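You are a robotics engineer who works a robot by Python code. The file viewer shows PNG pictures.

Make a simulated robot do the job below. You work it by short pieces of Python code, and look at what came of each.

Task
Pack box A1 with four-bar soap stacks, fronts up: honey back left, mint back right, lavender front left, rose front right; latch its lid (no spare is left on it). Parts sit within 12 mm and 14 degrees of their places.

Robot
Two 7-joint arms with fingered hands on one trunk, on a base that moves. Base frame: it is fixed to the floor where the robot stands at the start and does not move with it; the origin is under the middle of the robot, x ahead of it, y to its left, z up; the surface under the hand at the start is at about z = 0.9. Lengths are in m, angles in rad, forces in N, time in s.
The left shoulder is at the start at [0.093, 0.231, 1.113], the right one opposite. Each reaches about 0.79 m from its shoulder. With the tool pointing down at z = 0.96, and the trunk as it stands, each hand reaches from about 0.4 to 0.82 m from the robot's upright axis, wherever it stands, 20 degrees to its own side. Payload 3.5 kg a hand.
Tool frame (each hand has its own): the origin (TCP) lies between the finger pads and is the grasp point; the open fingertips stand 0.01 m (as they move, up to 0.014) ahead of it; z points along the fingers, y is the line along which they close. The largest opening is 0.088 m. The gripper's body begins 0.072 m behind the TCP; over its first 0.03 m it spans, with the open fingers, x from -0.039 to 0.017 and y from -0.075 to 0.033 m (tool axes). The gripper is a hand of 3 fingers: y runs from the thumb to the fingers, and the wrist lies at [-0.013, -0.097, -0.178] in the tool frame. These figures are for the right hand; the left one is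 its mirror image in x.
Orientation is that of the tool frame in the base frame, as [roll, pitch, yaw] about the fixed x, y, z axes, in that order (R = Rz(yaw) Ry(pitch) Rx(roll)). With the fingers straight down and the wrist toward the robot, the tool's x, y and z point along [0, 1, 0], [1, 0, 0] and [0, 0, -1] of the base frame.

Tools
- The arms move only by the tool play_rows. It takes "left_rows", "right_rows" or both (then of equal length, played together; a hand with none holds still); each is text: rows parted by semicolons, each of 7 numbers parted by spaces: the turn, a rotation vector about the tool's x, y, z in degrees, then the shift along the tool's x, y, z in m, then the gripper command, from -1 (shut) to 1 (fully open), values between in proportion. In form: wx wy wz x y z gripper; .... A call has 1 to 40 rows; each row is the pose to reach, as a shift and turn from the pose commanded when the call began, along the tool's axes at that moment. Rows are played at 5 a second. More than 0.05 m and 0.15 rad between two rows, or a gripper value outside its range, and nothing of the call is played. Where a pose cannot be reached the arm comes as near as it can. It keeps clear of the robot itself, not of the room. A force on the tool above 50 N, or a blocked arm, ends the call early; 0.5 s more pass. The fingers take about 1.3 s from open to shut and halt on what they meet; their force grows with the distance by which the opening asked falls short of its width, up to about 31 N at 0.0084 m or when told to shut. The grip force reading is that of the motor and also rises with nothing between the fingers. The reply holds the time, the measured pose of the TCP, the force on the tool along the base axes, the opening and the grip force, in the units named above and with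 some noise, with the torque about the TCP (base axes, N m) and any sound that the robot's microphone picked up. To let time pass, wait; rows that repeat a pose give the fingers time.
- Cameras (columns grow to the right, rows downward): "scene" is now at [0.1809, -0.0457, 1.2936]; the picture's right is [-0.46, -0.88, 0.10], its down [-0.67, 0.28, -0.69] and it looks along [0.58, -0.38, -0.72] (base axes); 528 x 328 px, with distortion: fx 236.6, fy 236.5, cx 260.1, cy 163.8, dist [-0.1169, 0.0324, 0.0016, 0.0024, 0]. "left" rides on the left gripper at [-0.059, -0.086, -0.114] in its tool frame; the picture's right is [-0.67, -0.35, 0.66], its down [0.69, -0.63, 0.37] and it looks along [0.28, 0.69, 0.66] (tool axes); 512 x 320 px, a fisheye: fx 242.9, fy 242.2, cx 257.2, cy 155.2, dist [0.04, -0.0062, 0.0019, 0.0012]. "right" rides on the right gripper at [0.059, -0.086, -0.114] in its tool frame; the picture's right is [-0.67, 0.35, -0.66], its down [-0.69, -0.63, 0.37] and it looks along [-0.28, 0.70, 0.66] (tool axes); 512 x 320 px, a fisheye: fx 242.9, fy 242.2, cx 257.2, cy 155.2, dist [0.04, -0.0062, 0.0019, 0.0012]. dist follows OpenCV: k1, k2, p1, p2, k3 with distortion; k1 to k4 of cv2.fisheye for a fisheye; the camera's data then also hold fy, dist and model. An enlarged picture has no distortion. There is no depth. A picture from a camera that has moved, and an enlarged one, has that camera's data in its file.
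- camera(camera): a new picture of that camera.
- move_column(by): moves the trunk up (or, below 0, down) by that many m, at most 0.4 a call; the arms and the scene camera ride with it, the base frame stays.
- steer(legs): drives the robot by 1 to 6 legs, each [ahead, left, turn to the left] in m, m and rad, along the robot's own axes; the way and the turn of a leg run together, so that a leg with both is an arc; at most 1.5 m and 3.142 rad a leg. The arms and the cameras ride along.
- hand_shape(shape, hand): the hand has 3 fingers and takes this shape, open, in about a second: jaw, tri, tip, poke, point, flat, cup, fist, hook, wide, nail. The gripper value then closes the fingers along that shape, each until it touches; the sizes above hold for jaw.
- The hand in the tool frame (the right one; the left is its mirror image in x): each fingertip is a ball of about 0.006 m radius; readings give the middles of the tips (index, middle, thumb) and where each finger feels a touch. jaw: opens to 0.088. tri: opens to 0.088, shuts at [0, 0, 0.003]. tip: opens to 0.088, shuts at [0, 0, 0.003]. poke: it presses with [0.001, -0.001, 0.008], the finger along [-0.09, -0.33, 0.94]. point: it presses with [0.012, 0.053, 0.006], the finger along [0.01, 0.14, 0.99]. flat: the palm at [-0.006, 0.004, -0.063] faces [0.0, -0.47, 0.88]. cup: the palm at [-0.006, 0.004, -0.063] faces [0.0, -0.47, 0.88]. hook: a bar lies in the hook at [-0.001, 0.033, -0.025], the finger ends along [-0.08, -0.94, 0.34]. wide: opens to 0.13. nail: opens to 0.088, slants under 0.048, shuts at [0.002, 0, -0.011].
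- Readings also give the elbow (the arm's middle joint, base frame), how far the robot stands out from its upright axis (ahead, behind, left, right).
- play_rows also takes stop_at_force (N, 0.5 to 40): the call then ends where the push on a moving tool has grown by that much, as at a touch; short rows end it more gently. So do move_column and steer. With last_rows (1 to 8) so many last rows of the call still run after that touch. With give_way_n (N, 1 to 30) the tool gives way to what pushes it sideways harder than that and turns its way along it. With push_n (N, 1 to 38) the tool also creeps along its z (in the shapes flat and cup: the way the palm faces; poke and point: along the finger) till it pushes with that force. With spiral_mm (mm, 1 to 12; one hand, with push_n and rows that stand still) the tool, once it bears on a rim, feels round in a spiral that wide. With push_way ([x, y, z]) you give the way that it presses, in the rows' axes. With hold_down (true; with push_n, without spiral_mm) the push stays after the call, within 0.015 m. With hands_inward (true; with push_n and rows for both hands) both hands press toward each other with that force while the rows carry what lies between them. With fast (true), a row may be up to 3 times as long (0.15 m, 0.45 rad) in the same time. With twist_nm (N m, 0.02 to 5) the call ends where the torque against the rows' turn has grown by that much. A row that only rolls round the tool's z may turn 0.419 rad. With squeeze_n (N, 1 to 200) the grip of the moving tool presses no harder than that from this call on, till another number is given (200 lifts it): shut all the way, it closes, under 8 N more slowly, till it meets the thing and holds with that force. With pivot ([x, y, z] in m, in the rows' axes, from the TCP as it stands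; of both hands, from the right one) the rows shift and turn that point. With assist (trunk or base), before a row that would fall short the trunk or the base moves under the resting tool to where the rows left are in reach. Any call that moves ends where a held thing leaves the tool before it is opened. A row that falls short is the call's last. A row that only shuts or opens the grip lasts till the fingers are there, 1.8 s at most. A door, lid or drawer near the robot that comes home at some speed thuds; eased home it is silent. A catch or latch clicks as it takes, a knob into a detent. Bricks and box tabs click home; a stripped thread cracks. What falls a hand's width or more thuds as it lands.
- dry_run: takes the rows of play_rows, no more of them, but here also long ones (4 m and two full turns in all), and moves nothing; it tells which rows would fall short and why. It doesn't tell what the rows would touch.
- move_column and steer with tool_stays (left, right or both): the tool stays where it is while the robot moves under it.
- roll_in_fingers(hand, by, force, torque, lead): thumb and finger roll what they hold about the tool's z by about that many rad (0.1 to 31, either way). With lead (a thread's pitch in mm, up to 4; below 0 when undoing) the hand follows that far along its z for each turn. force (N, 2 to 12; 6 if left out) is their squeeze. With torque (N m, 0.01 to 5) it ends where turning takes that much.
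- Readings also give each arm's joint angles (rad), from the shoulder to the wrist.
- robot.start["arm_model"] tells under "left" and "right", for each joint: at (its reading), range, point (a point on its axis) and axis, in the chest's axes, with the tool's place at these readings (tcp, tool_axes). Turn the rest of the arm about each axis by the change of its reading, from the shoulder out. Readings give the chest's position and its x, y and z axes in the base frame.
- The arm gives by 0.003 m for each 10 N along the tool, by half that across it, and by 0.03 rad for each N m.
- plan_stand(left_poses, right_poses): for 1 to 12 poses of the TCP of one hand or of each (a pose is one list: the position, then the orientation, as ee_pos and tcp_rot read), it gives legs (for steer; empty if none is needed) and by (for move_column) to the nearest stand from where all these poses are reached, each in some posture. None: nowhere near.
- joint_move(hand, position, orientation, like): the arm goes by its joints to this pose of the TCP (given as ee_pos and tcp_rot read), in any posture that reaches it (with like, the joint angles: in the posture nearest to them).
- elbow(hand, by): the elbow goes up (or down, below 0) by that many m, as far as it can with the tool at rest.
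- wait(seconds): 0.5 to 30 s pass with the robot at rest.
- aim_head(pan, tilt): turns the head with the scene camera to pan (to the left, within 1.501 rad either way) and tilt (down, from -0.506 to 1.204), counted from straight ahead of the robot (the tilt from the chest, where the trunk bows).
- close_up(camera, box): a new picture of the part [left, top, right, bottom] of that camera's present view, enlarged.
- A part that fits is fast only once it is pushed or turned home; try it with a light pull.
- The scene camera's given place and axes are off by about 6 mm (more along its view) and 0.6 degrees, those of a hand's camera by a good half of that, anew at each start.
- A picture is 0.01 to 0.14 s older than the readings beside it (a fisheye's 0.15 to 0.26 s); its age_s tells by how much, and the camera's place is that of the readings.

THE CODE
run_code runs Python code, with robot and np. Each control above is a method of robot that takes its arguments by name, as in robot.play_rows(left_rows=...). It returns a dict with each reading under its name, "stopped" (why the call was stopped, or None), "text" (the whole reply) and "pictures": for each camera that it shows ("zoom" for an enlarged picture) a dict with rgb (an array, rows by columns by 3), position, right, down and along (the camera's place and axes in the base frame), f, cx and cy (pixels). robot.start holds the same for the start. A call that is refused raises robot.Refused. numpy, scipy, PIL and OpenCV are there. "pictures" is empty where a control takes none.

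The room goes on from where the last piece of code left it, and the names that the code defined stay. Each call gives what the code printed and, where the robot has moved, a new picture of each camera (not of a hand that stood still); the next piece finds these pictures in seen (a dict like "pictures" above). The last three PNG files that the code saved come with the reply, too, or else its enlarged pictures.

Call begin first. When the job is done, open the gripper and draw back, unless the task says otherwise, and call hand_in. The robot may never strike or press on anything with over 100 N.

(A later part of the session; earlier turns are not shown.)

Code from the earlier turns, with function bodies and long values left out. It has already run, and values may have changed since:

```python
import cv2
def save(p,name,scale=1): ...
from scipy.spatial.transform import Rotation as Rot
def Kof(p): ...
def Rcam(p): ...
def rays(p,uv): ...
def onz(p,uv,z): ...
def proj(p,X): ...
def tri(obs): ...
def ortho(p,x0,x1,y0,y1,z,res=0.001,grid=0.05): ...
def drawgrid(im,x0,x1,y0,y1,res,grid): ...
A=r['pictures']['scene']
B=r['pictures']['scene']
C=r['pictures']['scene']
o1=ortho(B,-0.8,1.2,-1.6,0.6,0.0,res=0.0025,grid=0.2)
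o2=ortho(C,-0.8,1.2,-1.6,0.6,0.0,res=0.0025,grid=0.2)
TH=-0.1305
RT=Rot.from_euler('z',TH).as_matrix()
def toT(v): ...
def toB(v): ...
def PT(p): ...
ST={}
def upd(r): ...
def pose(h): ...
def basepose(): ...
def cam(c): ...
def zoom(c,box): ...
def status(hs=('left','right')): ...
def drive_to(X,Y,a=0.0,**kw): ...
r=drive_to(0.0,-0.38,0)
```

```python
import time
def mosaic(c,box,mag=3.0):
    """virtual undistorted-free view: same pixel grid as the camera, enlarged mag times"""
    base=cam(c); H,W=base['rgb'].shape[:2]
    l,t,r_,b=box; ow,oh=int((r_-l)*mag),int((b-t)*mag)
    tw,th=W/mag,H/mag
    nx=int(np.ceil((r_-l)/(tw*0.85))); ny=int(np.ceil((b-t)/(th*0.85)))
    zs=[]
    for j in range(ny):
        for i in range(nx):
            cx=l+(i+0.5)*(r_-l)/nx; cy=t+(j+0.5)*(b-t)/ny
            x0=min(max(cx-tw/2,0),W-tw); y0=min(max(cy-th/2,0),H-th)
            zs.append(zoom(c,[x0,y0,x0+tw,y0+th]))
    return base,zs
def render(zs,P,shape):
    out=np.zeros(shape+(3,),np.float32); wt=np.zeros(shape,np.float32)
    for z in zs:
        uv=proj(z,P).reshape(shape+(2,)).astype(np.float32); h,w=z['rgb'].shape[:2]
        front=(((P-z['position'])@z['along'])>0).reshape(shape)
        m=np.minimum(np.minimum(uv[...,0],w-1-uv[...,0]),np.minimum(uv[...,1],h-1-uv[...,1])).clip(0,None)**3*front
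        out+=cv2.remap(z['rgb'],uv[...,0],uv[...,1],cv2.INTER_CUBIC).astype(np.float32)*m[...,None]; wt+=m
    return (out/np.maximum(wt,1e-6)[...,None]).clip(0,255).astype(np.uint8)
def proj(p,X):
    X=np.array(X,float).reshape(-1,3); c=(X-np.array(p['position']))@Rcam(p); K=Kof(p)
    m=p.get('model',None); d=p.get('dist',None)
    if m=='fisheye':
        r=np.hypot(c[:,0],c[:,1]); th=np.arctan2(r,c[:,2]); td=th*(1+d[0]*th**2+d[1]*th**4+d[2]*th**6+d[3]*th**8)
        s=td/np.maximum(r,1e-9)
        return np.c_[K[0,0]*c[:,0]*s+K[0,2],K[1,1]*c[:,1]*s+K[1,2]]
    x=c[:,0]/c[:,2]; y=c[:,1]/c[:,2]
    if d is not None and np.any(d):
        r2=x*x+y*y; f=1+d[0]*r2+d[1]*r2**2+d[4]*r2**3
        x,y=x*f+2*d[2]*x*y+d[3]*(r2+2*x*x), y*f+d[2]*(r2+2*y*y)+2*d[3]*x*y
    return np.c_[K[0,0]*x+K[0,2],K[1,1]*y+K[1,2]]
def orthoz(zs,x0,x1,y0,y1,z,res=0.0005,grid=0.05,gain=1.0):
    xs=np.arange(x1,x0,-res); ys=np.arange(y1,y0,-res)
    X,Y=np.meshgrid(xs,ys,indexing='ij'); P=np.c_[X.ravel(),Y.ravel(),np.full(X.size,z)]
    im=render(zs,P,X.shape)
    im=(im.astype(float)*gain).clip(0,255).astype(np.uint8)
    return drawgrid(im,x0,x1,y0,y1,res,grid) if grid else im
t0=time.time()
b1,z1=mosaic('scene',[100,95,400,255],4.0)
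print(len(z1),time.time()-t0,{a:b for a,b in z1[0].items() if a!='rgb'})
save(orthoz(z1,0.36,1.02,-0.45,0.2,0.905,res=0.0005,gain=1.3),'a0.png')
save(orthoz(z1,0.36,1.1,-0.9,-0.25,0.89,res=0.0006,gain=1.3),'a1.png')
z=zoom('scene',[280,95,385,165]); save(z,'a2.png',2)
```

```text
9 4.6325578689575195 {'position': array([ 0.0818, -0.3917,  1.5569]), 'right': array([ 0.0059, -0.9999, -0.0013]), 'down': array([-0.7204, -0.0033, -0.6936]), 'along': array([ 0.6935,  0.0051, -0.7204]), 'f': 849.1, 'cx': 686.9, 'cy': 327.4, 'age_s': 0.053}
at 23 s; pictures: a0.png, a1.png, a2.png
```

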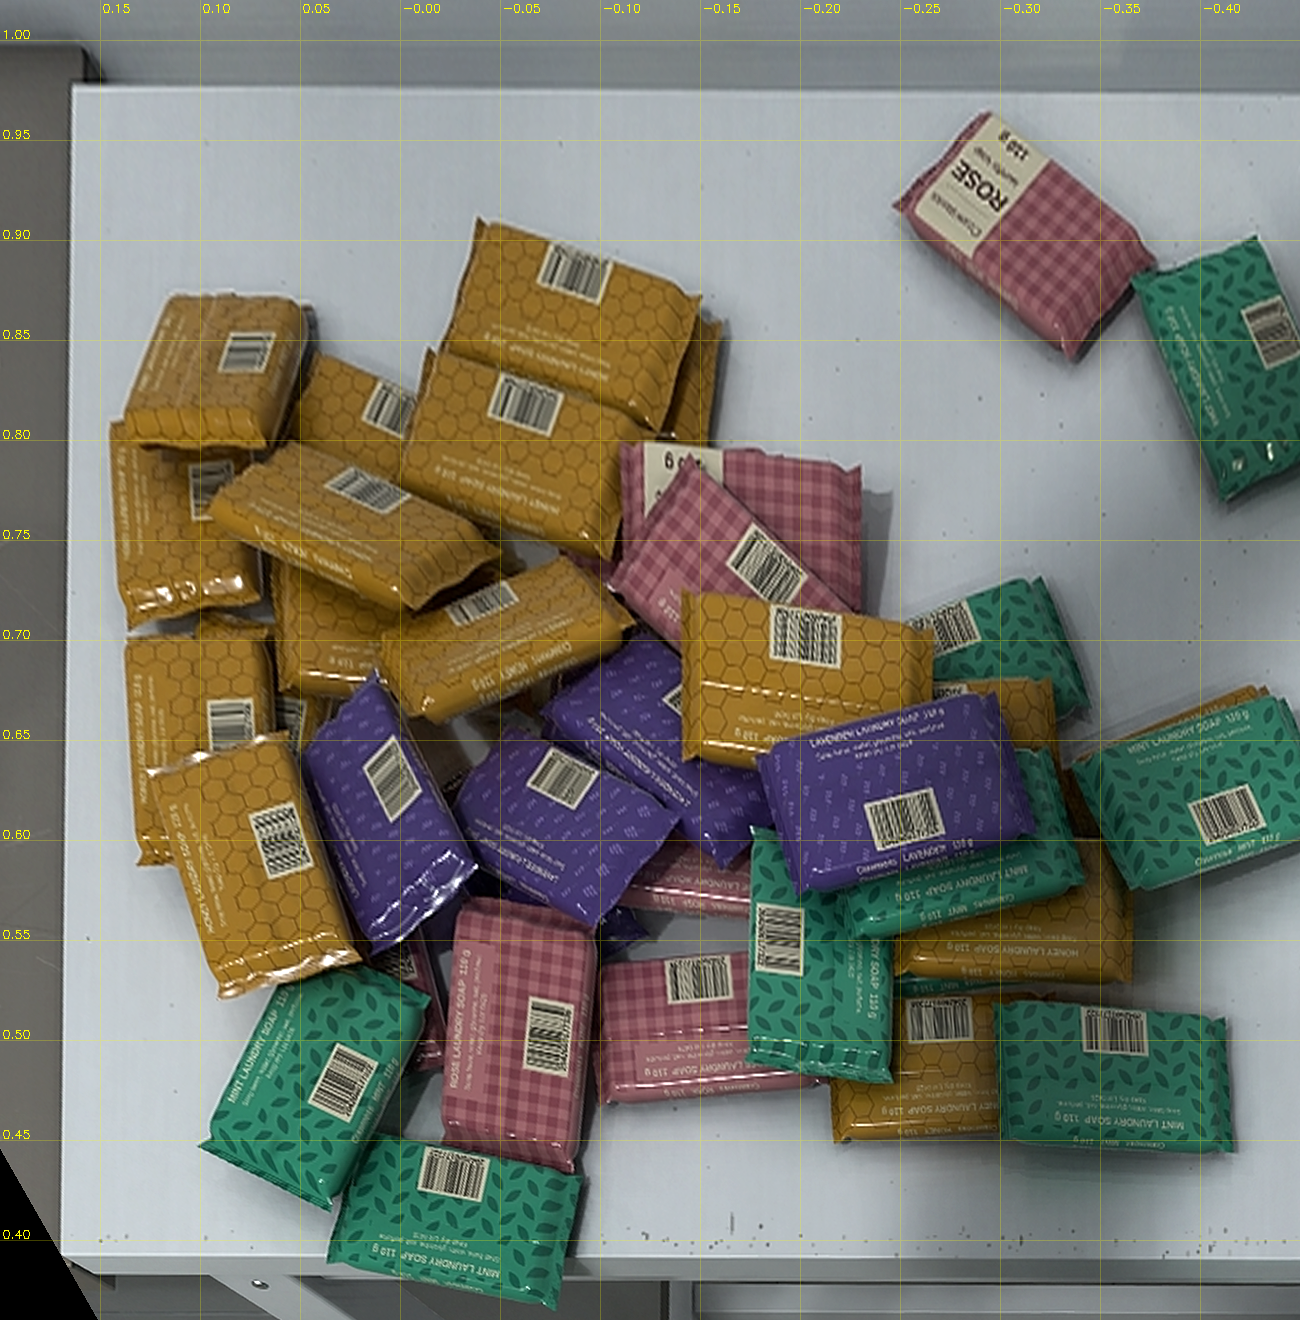

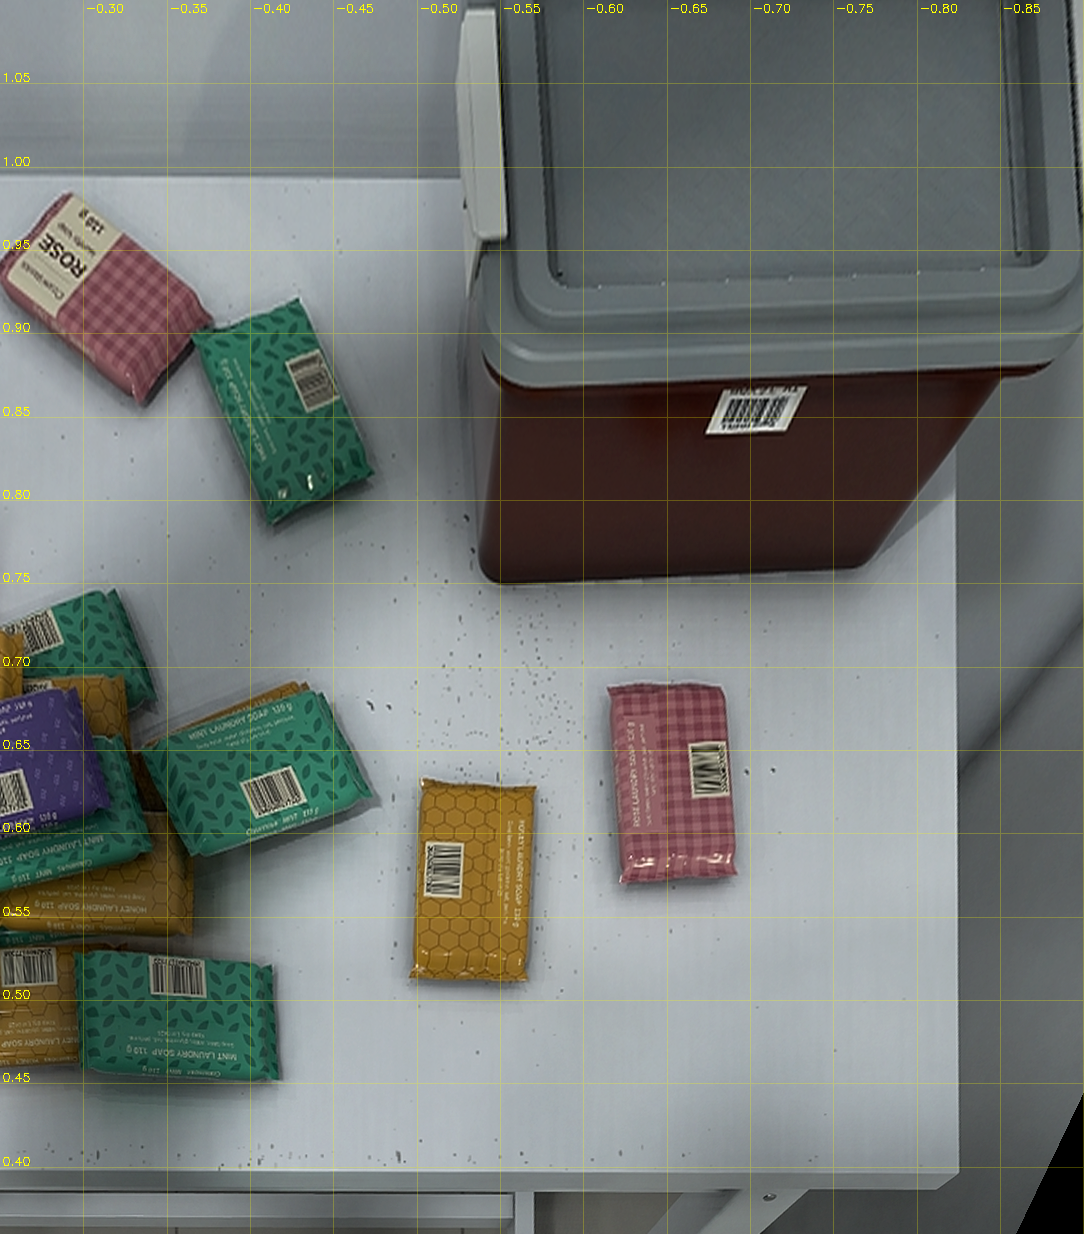

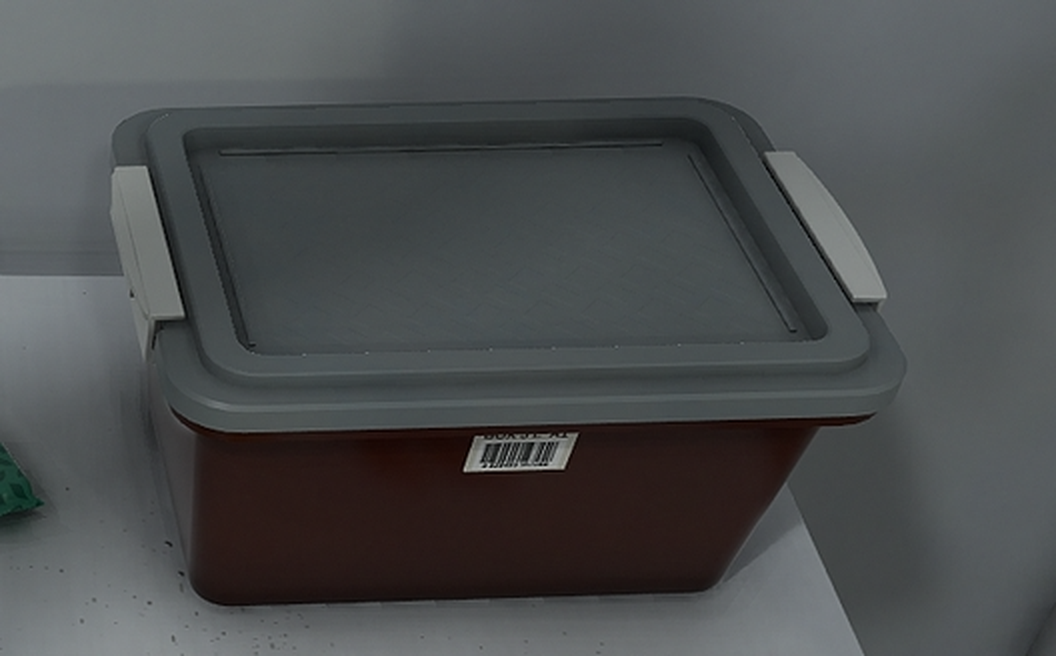

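```python
AM=robot.start['arm_model']
from scipy.optimize import least_squares
def rotm(a,t):
    x,y,z=a; K=np.array([[0,-z,y],[z,0,-x],[-y,x,0]]); return np.eye(3)+np.sin(t)*K+(1-np.cos(t))*K@K
MD={}
for h in AM:
    m=AM[h]; ax=np.array(m['axis']); ax/=np.linalg.norm(ax,axis=1)[:,None]
    Rt=Rot.from_matrix(np.array(m['tool_axes']).T).as_matrix()
    MD[h]=dict(at=np.array(m['at']),ax=ax,pt=np.array(m['point']),tcp=np.array(m['tcp']),Rt=Rt,rg=np.array(m['range']))
def chest():
    return toT(ST['chest position']), RT.T@Rot.from_matrix(np.array(ST['chest axes']).T).as_matrix()
def fk(h,q,ch=None,full=False):
    m=MD[h]; cp,cR=ch if ch is not None else chest()
    R=cR.copy(); t=cp.copy(); pts=[];axs=[]
    for i in range(7):
        pts.append(R@m['pt'][i]+t); axs.append(R@m['ax'][i])
        Ri=rotm(m['ax'][i],q[i]-m['at'][i]); t=t+R@(m['pt'][i]-Ri@m['pt'][i]); R=R@Ri
    p=R@m['tcp']+t; Rr=R@m['Rt']
    return (p,Rr,np.array(pts),np.array(axs)) if full else (p,Rr)
def rv(R): return Rot.from_matrix(R).as_rotvec()
def ik(h,p,R,q0,ch=None,it=60,marg=0.05):
    m=MD[h]; q=np.array(q0,float); lo=m['rg'][:,0]+marg; hi=m['rg'][:,1]-marg; q=q.clip(lo,hi)
    if ch is None: ch=chest()
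    for k in range(it):
        pp,RR,pts,axs=fk(h,q,ch,True)
        e=np.r_[p-pp,0.25*rv(R@RR.T)]
        if np.linalg.norm(e)<2e-4: break
        J=np.vstack([np.cross(axs,pp-pts).T,0.25*axs.T])
        free=np.ones(7,bool)
        for _ in range(3):
            Jf=J*free; dq=Jf.T@np.linalg.solve(Jf@Jf.T+4e-4*np.eye(6),e)
            bl=((q<=lo)&(dq<0))|((q>=hi)&(dq>0))
            if not (bl&free).any(): break
            free&=~bl
        s=np.abs(dq).max(); dq*=min(1,0.4/max(s,1e-9)); q=(q+dq).clip(lo,hi)
    pp,RR=fk(h,q,ch)
    return q,np.linalg.norm(np.r_[p-pp,0.25*rv(R@RR.T)])
for h in MD:
    p,R,pts,axs=fk(h,ST[h+'_joint angles'],full=True); pm,Rm=pose(h)
    print(h,p-pm,rv(R@Rm.T)); print(pts); print('len',np.linalg.norm(pts[3]-pts[1]),np.linalg.norm(pts[5]-pts[3]))
    print('pts in tool',(pts[4:]-p)@R,axs[6]@R)
def Rdown(yaw=0.,pitch=0.,roll=0.):
    """tool down; yaw (deg) about world z, 0 = fingers' side (tool y) ahead; pitch about tool x, roll about tool y (deg)"""
    R0=np.array([[0,1,0],[1,0,0],[0,0,-1.]]).T
    return Rot.from_euler('z',yaw,degrees=True).as_matrix()@R0@Rot.from_euler('y',roll,degrees=True).as_matrix()@Rot.from_euler('x',pitch,degrees=True).as_matrix()
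for yy in (0.92,0.86):
    print(robot.plan_stand(right_poses=[list(toB([yy,-0.71,0.91]))+list(Rot.from_matrix(RT@Rdown()).as_euler('xyz'))])['text'])
```

```text
left [-0.0037  0.0013  0.0029] [-0.0022 -0.0023 -0.0012]
[[ 0.0116 -0.2176  1.3498]
 [ 0.0294 -0.1584  1.3766]
 [ 0.1102 -0.1519  1.4166]
 [ 0.2991 -0.1653  1.5135]
 [ 0.3619 -0.2265  1.5523]
 [ 0.4478 -0.3895  1.6144]
 [ 0.481  -0.3894  1.5706]]
len 0.3025184492956449 0.28728453039100815
pts in tool [[ 0.1764 -0.1817 -0.1163]
 [ 0.0126 -0.0969 -0.1778]
 [ 0.0126 -0.0637 -0.1339]] [-0.0001 -0.6018 -0.7986]
right [-0.0035  0.0016  0.0043] [-0.0037 -0.0045  0.0003]
[[ 0.014  -0.5636  1.3498]
 [ 0.0281 -0.6293  1.3548]
 [ 0.0043 -0.7011  1.4042]
 [-0.0246 -0.8697  1.5308]
 [ 0.0646 -0.8699  1.566 ]
 [ 0.25   -0.8238  1.6014]
 [ 0.2832 -0.8237  1.5575]]
len 0.3025756503096454 0.2873199235560647
pts in tool [[-0.0576 -0.2827 -0.1425]
 [-0.0127 -0.0969 -0.1778]
 [-0.0127 -0.0638 -0.1339]] [-0.0001  0.6018  0.7987]
legs: [[0.3, 0.0, 0.0]]
by: -0.2
legs: [[0.225, -0.075, 0.0]]
by: -0.2
at 23 s; pictures: scene
```

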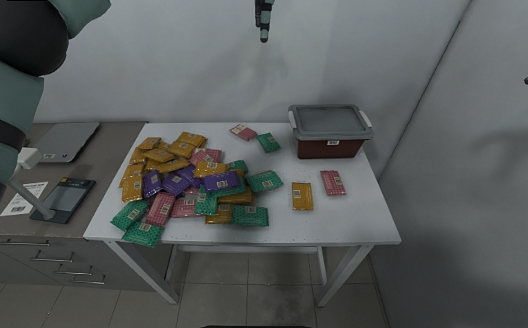

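```python
from scipy.spatial.transform import Slerp
G={'left':1.0,'right':1.0}
def gcmd(op): return float(np.clip(op/0.044-1,-1,1))
def path(p0,R0,g0,wps,step=0.03,astep=0.12):
    out=[]
    for w in wps:
        p1=p0 if w[0] is None else np.array(w[0],float); R1=R0 if len(w)<2 or w[1] is None else w[1]
        g1=g0 if len(w)<3 or w[2] is None else w[2]
        st=w[3] if len(w)>3 and w[3] else step
        v=rv(R0.T@R1); n=max(1,int(np.ceil(max(np.linalg.norm(p1-p0)/st,np.linalg.norm(v)/astep)-1e-6)))
        for i in range(1,n+1):
            s=i/n; out.append((p0+(p1-p0)*s,R0@Rot.from_rotvec(v*s).as_matrix(),g1))
        p0,R0,g0=p1,R1,g1
    return out
def rowtxt(h,P):
    p0,R0=pose(h)
    return '; '.join(' '.join(f'{x:.3f}' for x in np.degrees(rv(R0.T@R)))+' '+' '.join(f'{x:.5f}' for x in R0.T@(p-p0))+f' {g:.4f}' for p,R,g in P)
def tail(r):
    L=[l for l in r['text'].split('\n') if not any(l.startswith(k) for k in('time_s','left_','right_','trunk travel','robot x','stands out','chest ','head pan','at '))]
    return ' | '.join(L)
def play(paths,quiet=False,**kw):
    n=max(len(P) for P in paths.values())
    paths={h:P+[P[-1]]*(n-len(P)) for h,P in paths.items()}
    k=int(np.ceil(n/40)); sz=int(np.ceil(n/k))
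    for i in range(0,n,sz):
        a={h+'_rows':rowtxt(h,P[i:i+sz]) for h,P in paths.items()}
        r=upd(robot.play_rows(**a,**kw))
        for h,P in paths.items(): G[h]=P[i:i+sz][-1][2]
        t=tail(r)
        if t and not quiet: print('  >',t)
        if r['stopped']: 
            if not quiet: print('  STOP',r['stopped'])
            break
    return r
def mv(h,*wps,step=0.03,astep=0.12,**kw):
    p0,R0=pose(h); P=path(p0,R0,G[h],wps,step,astep)
    r=play({h:P},**kw)
    p,R=pose(h); e=np.linalg.norm(p-P[-1][0]); ea=np.linalg.norm(rv(R.T@P[-1][1]))
    if (e>0.004 or ea>0.03) and not r['stopped']: print(f'  !! {h} off by {p-P[-1][0]} {ea:.3f} rad')
    return r
def mv2(L,Rr,step=0.03,astep=0.12,**kw):
    Ps={h:path(*pose(h),G[h],w,step,astep) for h,w in(('left',L),('right',Rr))}
    r=play(Ps,**kw)
    for h,P in Ps.items():
        p,R=pose(h); e=np.linalg.norm(p-P[-1][0]); ea=np.linalg.norm(rv(R.T@P[-1][1]))
        if (e>0.004 or ea>0.03) and not r['stopped']: print(f'  !! {h} off by {p-P[-1][0]} {ea:.3f} rad')
    return r
def dry(h,*wps):
    p0,R0=pose(h); P=path(p0,R0,G[h],wps,10,1.5)
    return robot.dry_run(**{h+'_rows':rowtxt(h,P)})['text']
def eul(R): return [float(x) for x in Rot.from_matrix(RT@R).as_euler('xyz')]
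def jmove(h,p,R,like=None):
    kw={} if like is None else {'like':[float(x) for x in like]}
    r=upd(robot.joint_move(hand=h,position=[float(x) for x in toB(p)],orientation=eul(R),**kw)); t=tail(r)
    if t: print('  >',t)
    return r
print(dry('left',([0.4,-0.05,1.35],Rdown(-80))))
print(dry('right',([0.45,-0.62,1.35],Rdown(0))))
```

```text
every row is in reach
left fingertips at the last pose, as now bent (base frame): [[0.386, -0.149, 1.349], [0.4, -0.15, 1.348], [0.386, -0.05, 1.35]]
every row is in reach
right fingertips at the last pose, as now bent (base frame): [[0.413, -0.673, 1.35], [0.412, -0.687, 1.349], [0.314, -0.665, 1.351]]
at 23 s; pictures: scene
```

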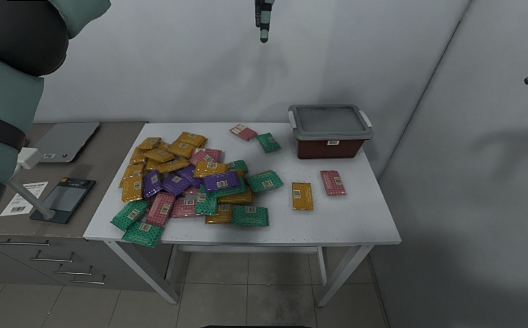

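```python
mv2([([0.38,0.0,1.40],Rdown(-100))],[([0.42,-0.66,1.42],Rdown(0))])
status()
upd(robot.move_column(by=-0.2)); status()
save(cam('left'),'a0.png',2)
```

```text
> left hand out of reach, approached as far as the arm can: row 12 (row 12: joint 5 at its end (1 is at the shoulder); short by 0.011 m and 0.052 rad) | left joints allow a turn about the tool's z of: [0.0, -2.967] | right joints allow a turn about the tool's z of: [0.873, -0.873]
  !! left off by [ 0.0373 -0.0868  0.0046] 0.394 rad
  !! right off by [-0.0034  0.002   0.0012] 0.002 rad
left p [ 0.4173 -0.0868  1.4046] x [0.98 0.22 0.  ] y [ 0.22 -0.98  0.  ] z [ 0. -0. -1.] F [ 0.3  0.2 -0.9] op 0.0877 gf 0.0 elb [0.207 0.091 1.396] q [ 1.21  1.27 -0.38  1.52  2.86 -2.25  0.2 ]
right p [ 0.4166 -0.658   1.4212] x [-0.  1. -0.] y [1. 0. 0.] z [ 0. -0. -1.] F [0.5 0.2 1. ] op 0.0876 gf 0.0 elb [ 0.07  -0.816  1.583] q [-0.19  2.43  0.6   1.85  2.4  -1.22  1.04]
base [ 0.0029 -0.3947  0.0065] chest [-0.0244 -0.3896  1.3476] out [0.477, 0.245, 0.551, 0.503] trunk [-0.422, 0.032] t 27.0 stopped None
left p [ 0.4609 -0.0896  1.1438] x [ 0.97  0.22 -0.13] y [ 0.22 -0.97 -0.03] z [-0.13 -0.   -0.99] F [ 0.1 -0.1  0.1] op 0.0877 gf 0.1 elb [0.254 0.089 1.154] q [ 1.19  1.26 -0.33  1.53  2.87 -2.27  0.24]
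right p [ 0.4158 -0.6572  1.224 ] x [-0.  1. -0.] y [1. 0. 0.] z [ 0. -0. -1.] F [-0.  -0.4  0.8] op 0.0876 gf 0.0 elb [ 0.074 -0.82   1.373] q [ 0.32  2.43  0.31  2.    2.48 -1.25  1.05]
base [ 0.0029 -0.3947  0.0065] chest [ 0.0182 -0.3895  1.1454] out [0.525, 0.245, 0.552, 0.507] trunk [-0.222, 0.232] t 30.0 stopped None
at 30 s; pictures: scene, right, left, a0.png
```

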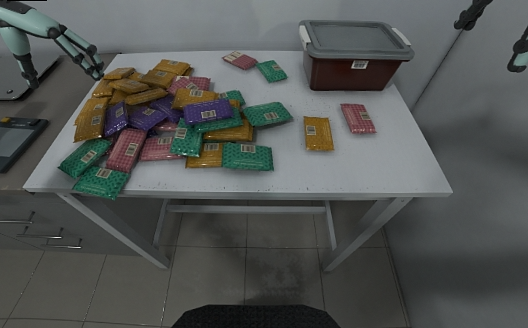

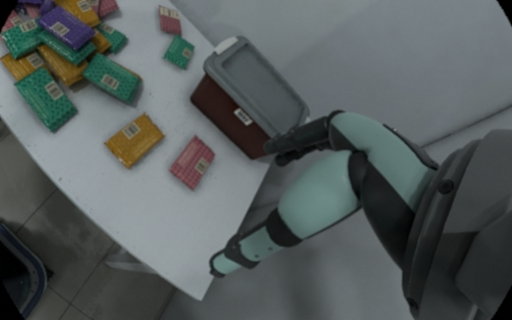

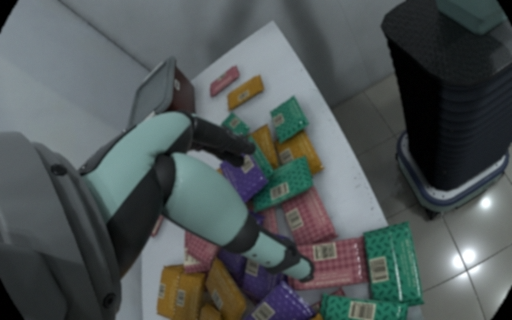

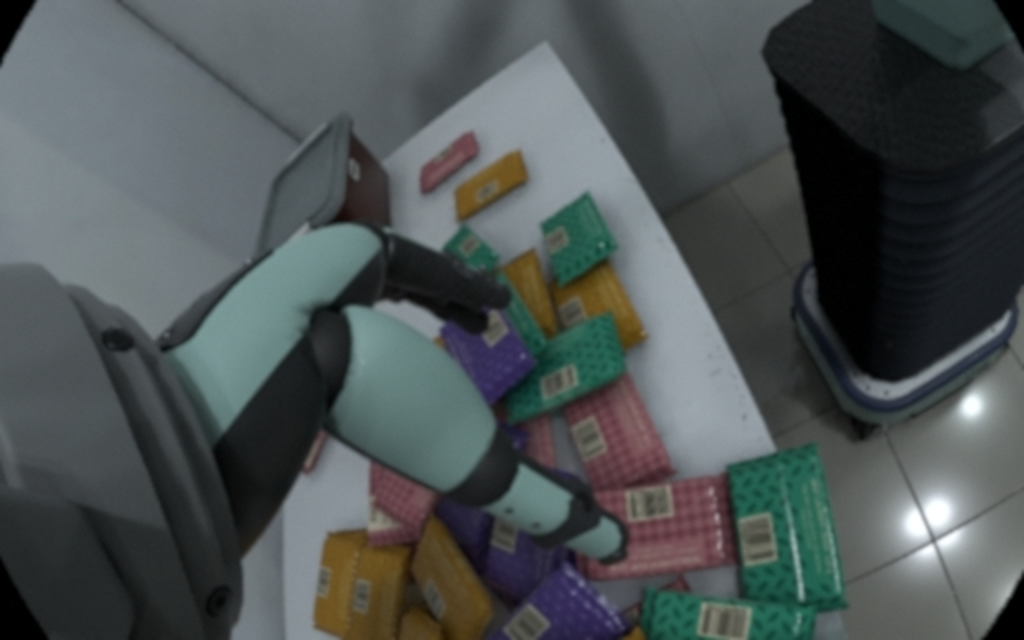

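```python
L=PT(seen['left']); Sx=PT(seen['scene'])
for z in (0.7,0.75,0.8,0.85,0.9,0.95):
    print(z,onz(L,[(386,38),(405,62),(428,76)],z)[:,:2].ravel(),'|',onz(Sx,[(210,305),(247,304),(300,305)],z)[:,:2].ravel())
print(onz(L,[(398,150),(410,185),(432,207)],0.15))
```

```text
0.7 [ 0.0936 -0.6739  0.1156 -0.5334  0.0963 -0.4431] | [ 0.1949 -0.2682  0.1992 -0.3568  0.1973 -0.4834]
0.75 [ 0.1205 -0.6159  0.1406 -0.4878  0.123  -0.4054] | [ 0.1915 -0.2776  0.1955 -0.3593  0.1938 -0.4759]
0.8 [ 0.1474 -0.5578  0.1655 -0.4421  0.1496 -0.3678] | [ 0.1882 -0.2871  0.1918 -0.3618  0.1902 -0.4685]
0.85 [ 0.1743 -0.4997  0.1905 -0.3965  0.1763 -0.3301] | [ 0.1848 -0.2965  0.1881 -0.3643  0.1867 -0.461 ]
0.9 [ 0.2012 -0.4417  0.2154 -0.3509  0.2029 -0.2925] | [ 0.1814 -0.306   0.1844 -0.3668  0.1831 -0.4536]
0.95 [ 0.2281 -0.3836  0.2404 -0.3052  0.2296 -0.2548] | [ 0.1781 -0.3155  0.1807 -0.3693  0.1796 -0.4461]
[[ 0.2007 -0.5616  0.15  ]
 [ 0.2378 -0.3764  0.15  ]
 [ 0.1983 -0.2383  0.15  ]]
at 30 s; pictures: none, as the robot has not moved
```

```python
mv2([([0.45,-0.15,1.22],Rdown(-20))],[([0.42,-0.66,1.24],Rdown(15))])
zA=zoom('scene',[295,10,425,95]); save(zA,'a0.png',2)
drive_to(0.16,-0.40,0); status()
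upd(robot.aim_head(pan=-0.35,tilt=0.45))
s=cam('scene'); c=proj(s,[0.84,-0.655,0.97])[0]; print(c)
zB=zoom('scene',[c[0]-88,c[1]-55,c[0]+88,c[1]+55]); save(zB,'a1.png',2)
```

```text
  > left joints allow a turn about the tool's z of: [1.047, -1.745] | right joints allow a turn about the tool's z of: [1.396, -0.524]
left p [ 0.6114 -0.1616  1.2183] x [ 0.35  0.94 -0.01] y [ 0.94 -0.35 -0.  ] z [-0.   -0.01 -1.  ] F [-0.   0.3  0.5] op 0.0877 gf 0.1 elb [0.392 0.083 1.231] q [ 1.55  1.42 -0.56  1.96  2.32 -1.98  1.27]
right p [ 0.5801 -0.6713  1.239 ] x [-0.25  0.97 -0.  ] y [ 0.97  0.25 -0.01] z [-0. -0. -1.] F [-0.4  0.8 -0.7] op 0.0876 gf 0.0 elb [ 0.246 -0.85   1.353] q [ 0.21  2.31  0.46  1.88  2.57 -1.33  0.76]
base [ 0.1635 -0.3945 -0.0025] chest [ 0.1783 -0.3971  1.1456] out [0.516, 0.247, 0.554, 0.532] trunk [-0.222, 0.232] t 34.8 stopped None
[265.905  170.0329]
at 36 s; pictures: scene, right, left, a0.png, a1.png
```

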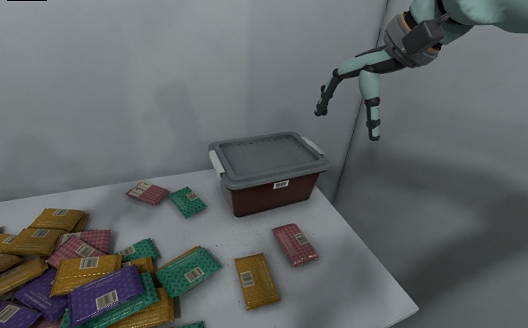

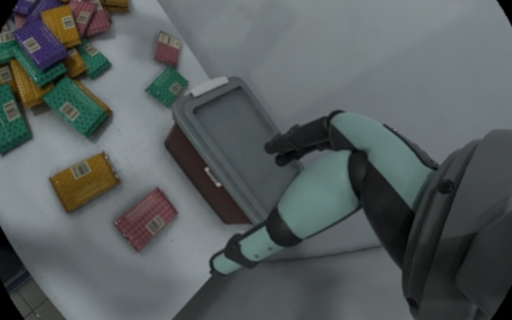

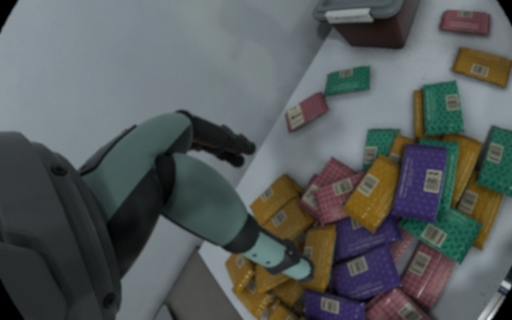

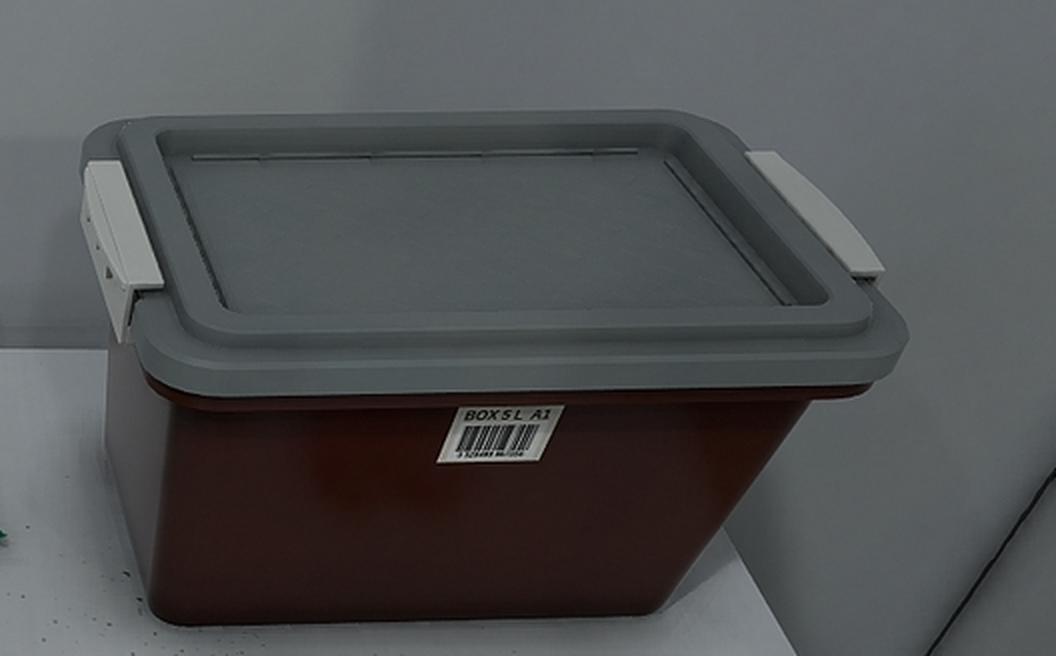

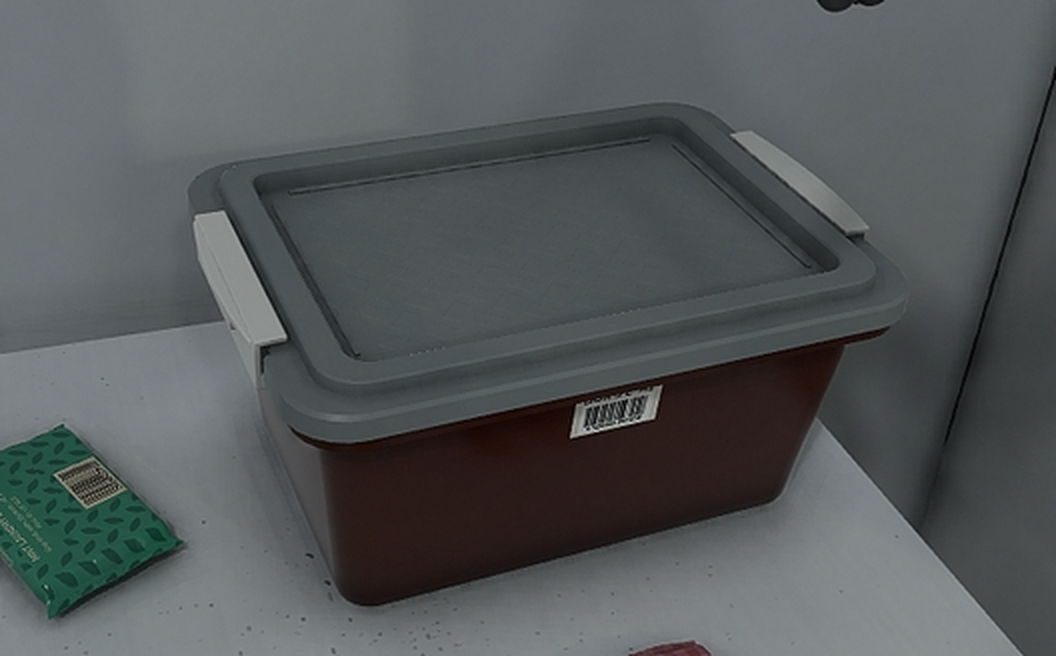

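```python
zH=zoom('scene',[200,140,250,190]); save(zH,'a0.png',2)
def H(u,v): return ((u+0.5)/2-0.5,(v+0.5)/2-0.5)
pts={'Lfront_in':[(z,None),(zA,(163,286)),(zB,(287,338))],}
zz=z if isinstance(z,dict) else None
print(type(z))
obs={'L front inner':[(zA,H(163,286)),(zB,H(287,338))],
'L front outer':[(zA,H(122,286)),(zB,H(246,342))],
'L back inner':[(zA,H(120,160)),(zB,H(224,210))],
'L back outer':[(zA,H(88,161)),(zB,H(194,215))],
'R front inner':[(zA,H(852,273)),(zB,H(845,233))],
'R front outer':[(zA,H(885,271)),(zB,H(868,229))],
'R back inner':[(zA,H(746,153)),(zB,H(730,134))],
'R back outer':[(zA,H(774,151)),(zB,H(749,130))],
'L bottom front':[(zA,H(127,342)),(zB,H(263,387))],
'label BL':[(zA,H(437,463)),(zB,H(570,438))]}
for k,o in obs.items(): print(k,tri(o))
Lc=cam('left'); zl=zoom('left',[300,0,400,62]); save(zl,'a1.png',2)
Rc=cam('right'); zr=zoom('right',[160,60,260,122]); save(zr,'a2.png',2)
```

```text
<class 'float'>
L front inner (array([ 0.7899, -0.5238,  1.0246]), [0.0001, 0.0001])
L front outer (array([ 0.7947, -0.5078,  1.0222]), [0.0006, 0.0006])
L back inner (array([ 0.8993, -0.518 ,  1.0255]), [0.0003, 0.0003])
L back outer (array([ 0.898 , -0.5037,  1.0257]), [0.0004, 0.0004])
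R front inner (array([ 0.8019, -0.8035,  1.0246]), [0.0, 0.0])
R front outer (array([ 0.7994, -0.8147,  1.0266]), [0.0001, 0.0001])
R back inner (array([ 0.9149, -0.8003,  1.0225]), [0.0, 0.0])
R back outer (array([ 0.9162, -0.813 ,  1.0228]), [0.0002, 0.0002])
L bottom front (array([ 0.7861, -0.5121,  1.0039]), [0.0003, 0.0003])
label BL (array([ 0.7557, -0.6434,  0.9693]), [0.0, 0.0])
at 36 s; pictures: a0.png, a1.png, a2.png
```

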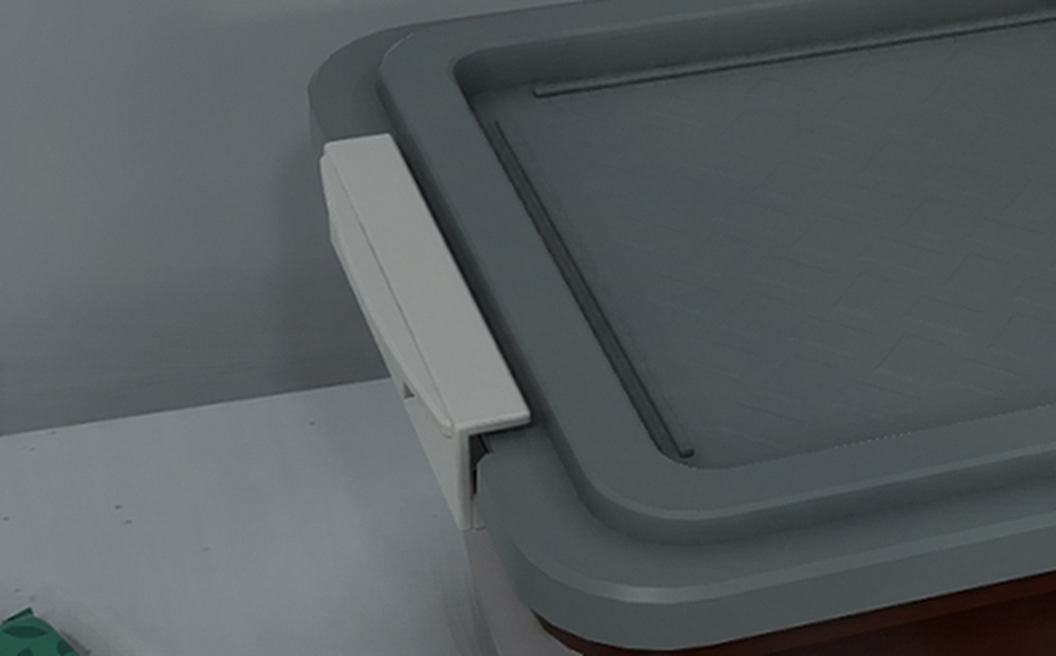

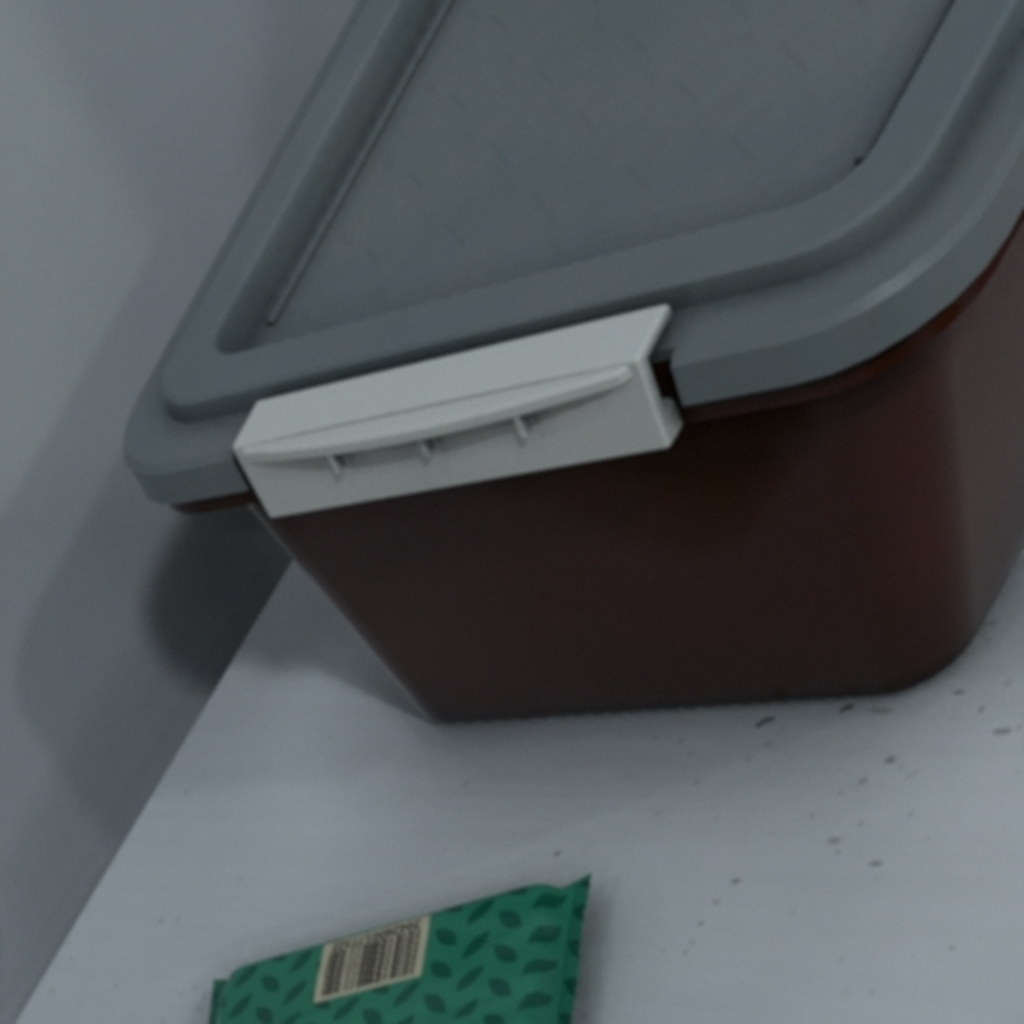

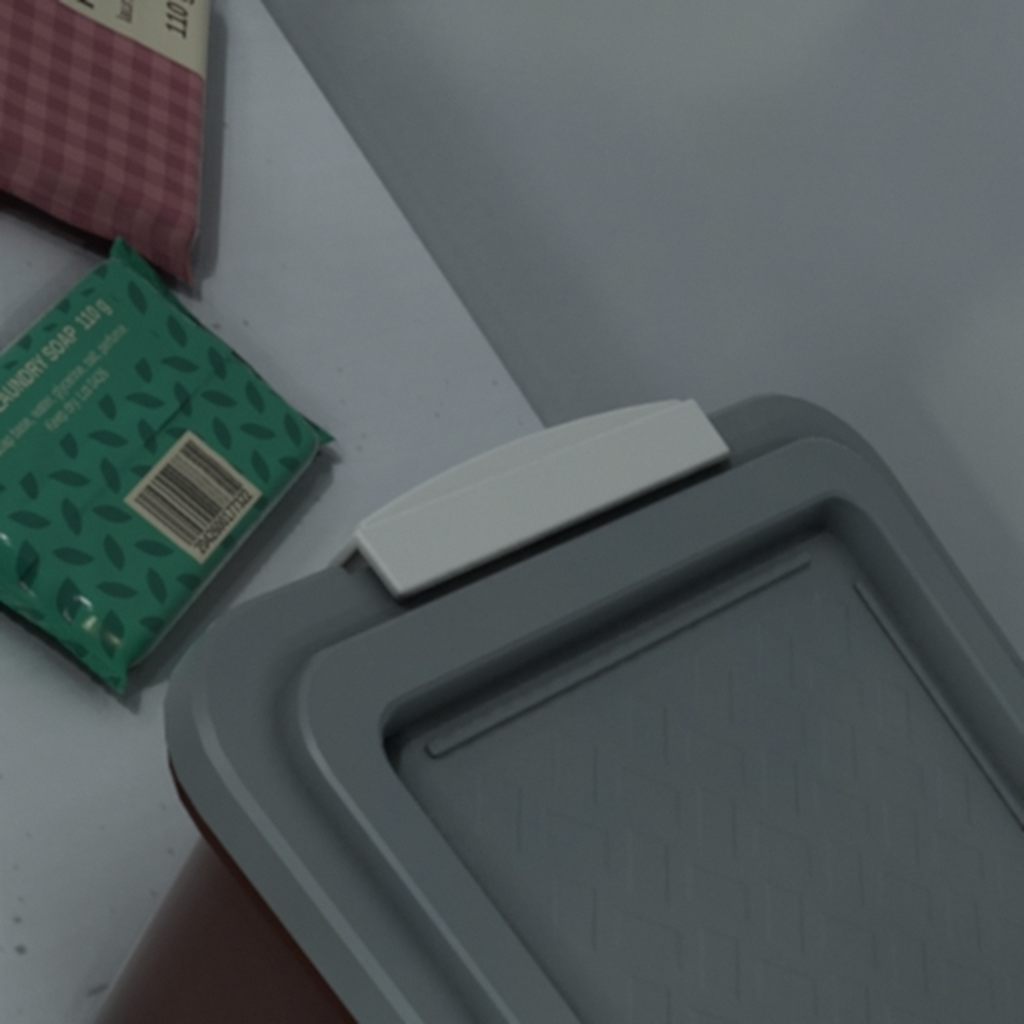

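```python
print({a:b for a,b in zl.items() if a!='rgb'},zl['rgb'].shape)
CAL={c:np.zeros(6) for c in('scene','left','right')}
def fix(c,base,p):
    """apply mount correction (in the base picture's camera axes) to picture p"""
    Rc=Rcam(base); dR=Rc@Rot.from_rotvec(CAL[c][3:]).as_matrix()@Rc.T
    q=dict(p); q['position']=p['position']+Rc@CAL[c][:3]
    for k in('right','down','along'): q[k]=dR@p[k]
    return q
LASTB={}
def cam(c):
    b=PT(robot.camera(camera=c)['pictures'][c]); LASTB[c]=b; return fix(c,b,b)
def zoom(c,box):
    H_,W_=LASTB[c]['rgb'].shape[:2]; l,t,r_,b=box
    l,r_=l+max(0,-l)-max(0,r_-W_),r_+max(0,-l)-max(0,r_-W_); t,b=t+max(0,-t)-max(0,b-H_),b+max(0,-t)-max(0,b-H_)
    box=[max(0,l),max(0,t),min(W_,r_),min(H_,b)]
    return fix(c,LASTB[c],PT(robot.close_up(camera=c,box=[int(round(b)) for b in box])['pictures']['zoom']))
def tiles(c,x0,x1,y0,y1,z,mag=3.0,fresh=True):
    base=cam(c) if fresh else fix(c,LASTB[c],LASTB[c]); H_,W_=base['rgb'].shape[:2]
    X,Y=np.meshgrid(np.linspace(x0,x1,25),np.linspace(y0,y1,25)); P=np.c_[X.ravel(),Y.ravel(),np.full(X.size,z)]
    d=(P-base['position']); P=P[d@base['along']/np.linalg.norm(d,axis=1)>0.45]
    uv=proj(base,P); uv=uv[(uv[:,0]>-5)&(uv[:,0]<W_+5)&(uv[:,1]>-5)&(uv[:,1]<H_+5)]
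    if len(uv)==0: return base,[]
    l,t=uv.min(0).clip(0,None); r_,b=np.minimum(uv.max(0),[W_,H_])
    tw=W_/mag; th=(H_ if c=='scene' else W_)/mag
    nx=int(np.ceil((r_-l)/(tw*0.85))); ny=int(np.ceil((b-t)/(th*0.85))); zs=[]
    for j in range(ny):
        for i in range(nx):
            cx=l+(i+0.5)*(r_-l)/nx; cy=t+(j+0.5)*(b-t)/ny
            if not((abs(uv[:,0]-cx)<0.5*(r_-l)/nx+3)&(abs(uv[:,1]-cy)<0.5*(b-t)/ny+3)).any(): continue
            zs.append(zoom(c,[cx-tw/2,cy-th/2,cx+tw/2,cy+th/2]))
    return base,zs
REG=(0.40,0.98,-0.72,0.16); ZO=0.92; RES=0.0006
VIEWS=[]
sift=cv2.SIFT_create(nfeatures=6000,contrastThreshold=0.02)
def addview(c):
    base,zs=tiles(c,*REG,ZO,mag=3.0 if c!='scene' else 2.6)
    im=orthoz(zs,*REG,ZO,res=RES,grid=0)
    g=cv2.createCLAHE(2.0,(8,8)).apply(cv2.cvtColor(im,cv2.COLOR_RGB2GRAY))
    kp,de=sift.detectAndCompute(g,cv2.erode((im.sum(2)>0).astype(np.uint8),np.ones((15,15))))
    uv=np.array([k.pt for k in kp]); P=np.c_[REG[1]-uv[:,1]*RES,REG[3]-uv[:,0]*RES,np.full(len(uv),ZO)]
    o=np.mean([z['position'] for z in zs],0); d=P-o; d/=np.linalg.norm(d,axis=1)[:,None]
    VIEWS.append(dict(c=c,o=o,Rc=Rcam(base),d=d,de=de,im=im,P=P)); print(c,len(zs),len(kp),np.std([z['position'] for z in zs],0))
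addview('left'); addview('right')
for pan,tilt in[(-0.6,0.6),(0.0,1.0),(0.1,0.45),(0.7,0.7)]:
    upd(robot.aim_head(pan=pan,tilt=tilt)); addview('scene')
save(VIEWS[0]['im'],'a0.png',0.7);save(VIEWS[1]['im'],'a1.png',0.7);save(VIEWS[3]['im'],'a2.png',0.7)
```

```text
{'position': array([ 0.509 , -0.183 ,  1.3312]), 'right': array([-0.5612, -0.5102, -0.6518]), 'down': array([-0.3499,  0.8599, -0.3717]), 'along': array([ 0.7501,  0.0195, -0.661 ]), 'f': 884.4, 'cx': -164.8, 'cy': 804.3, 'age_s': 0.211} (512, 512, 3)
left 9 5990 [0. 0. 0.]
right 6 4974 [0. 0. 0.]
scene 4 5871 [0. 0. 0.]
scene 6 5907 [0. 0. 0.]
scene 6 5843 [0. 0. 0.]
scene 9 5870 [0. 0. 0.]
at 41 s; pictures: scene, a0.png, a1.png, a2.png
```

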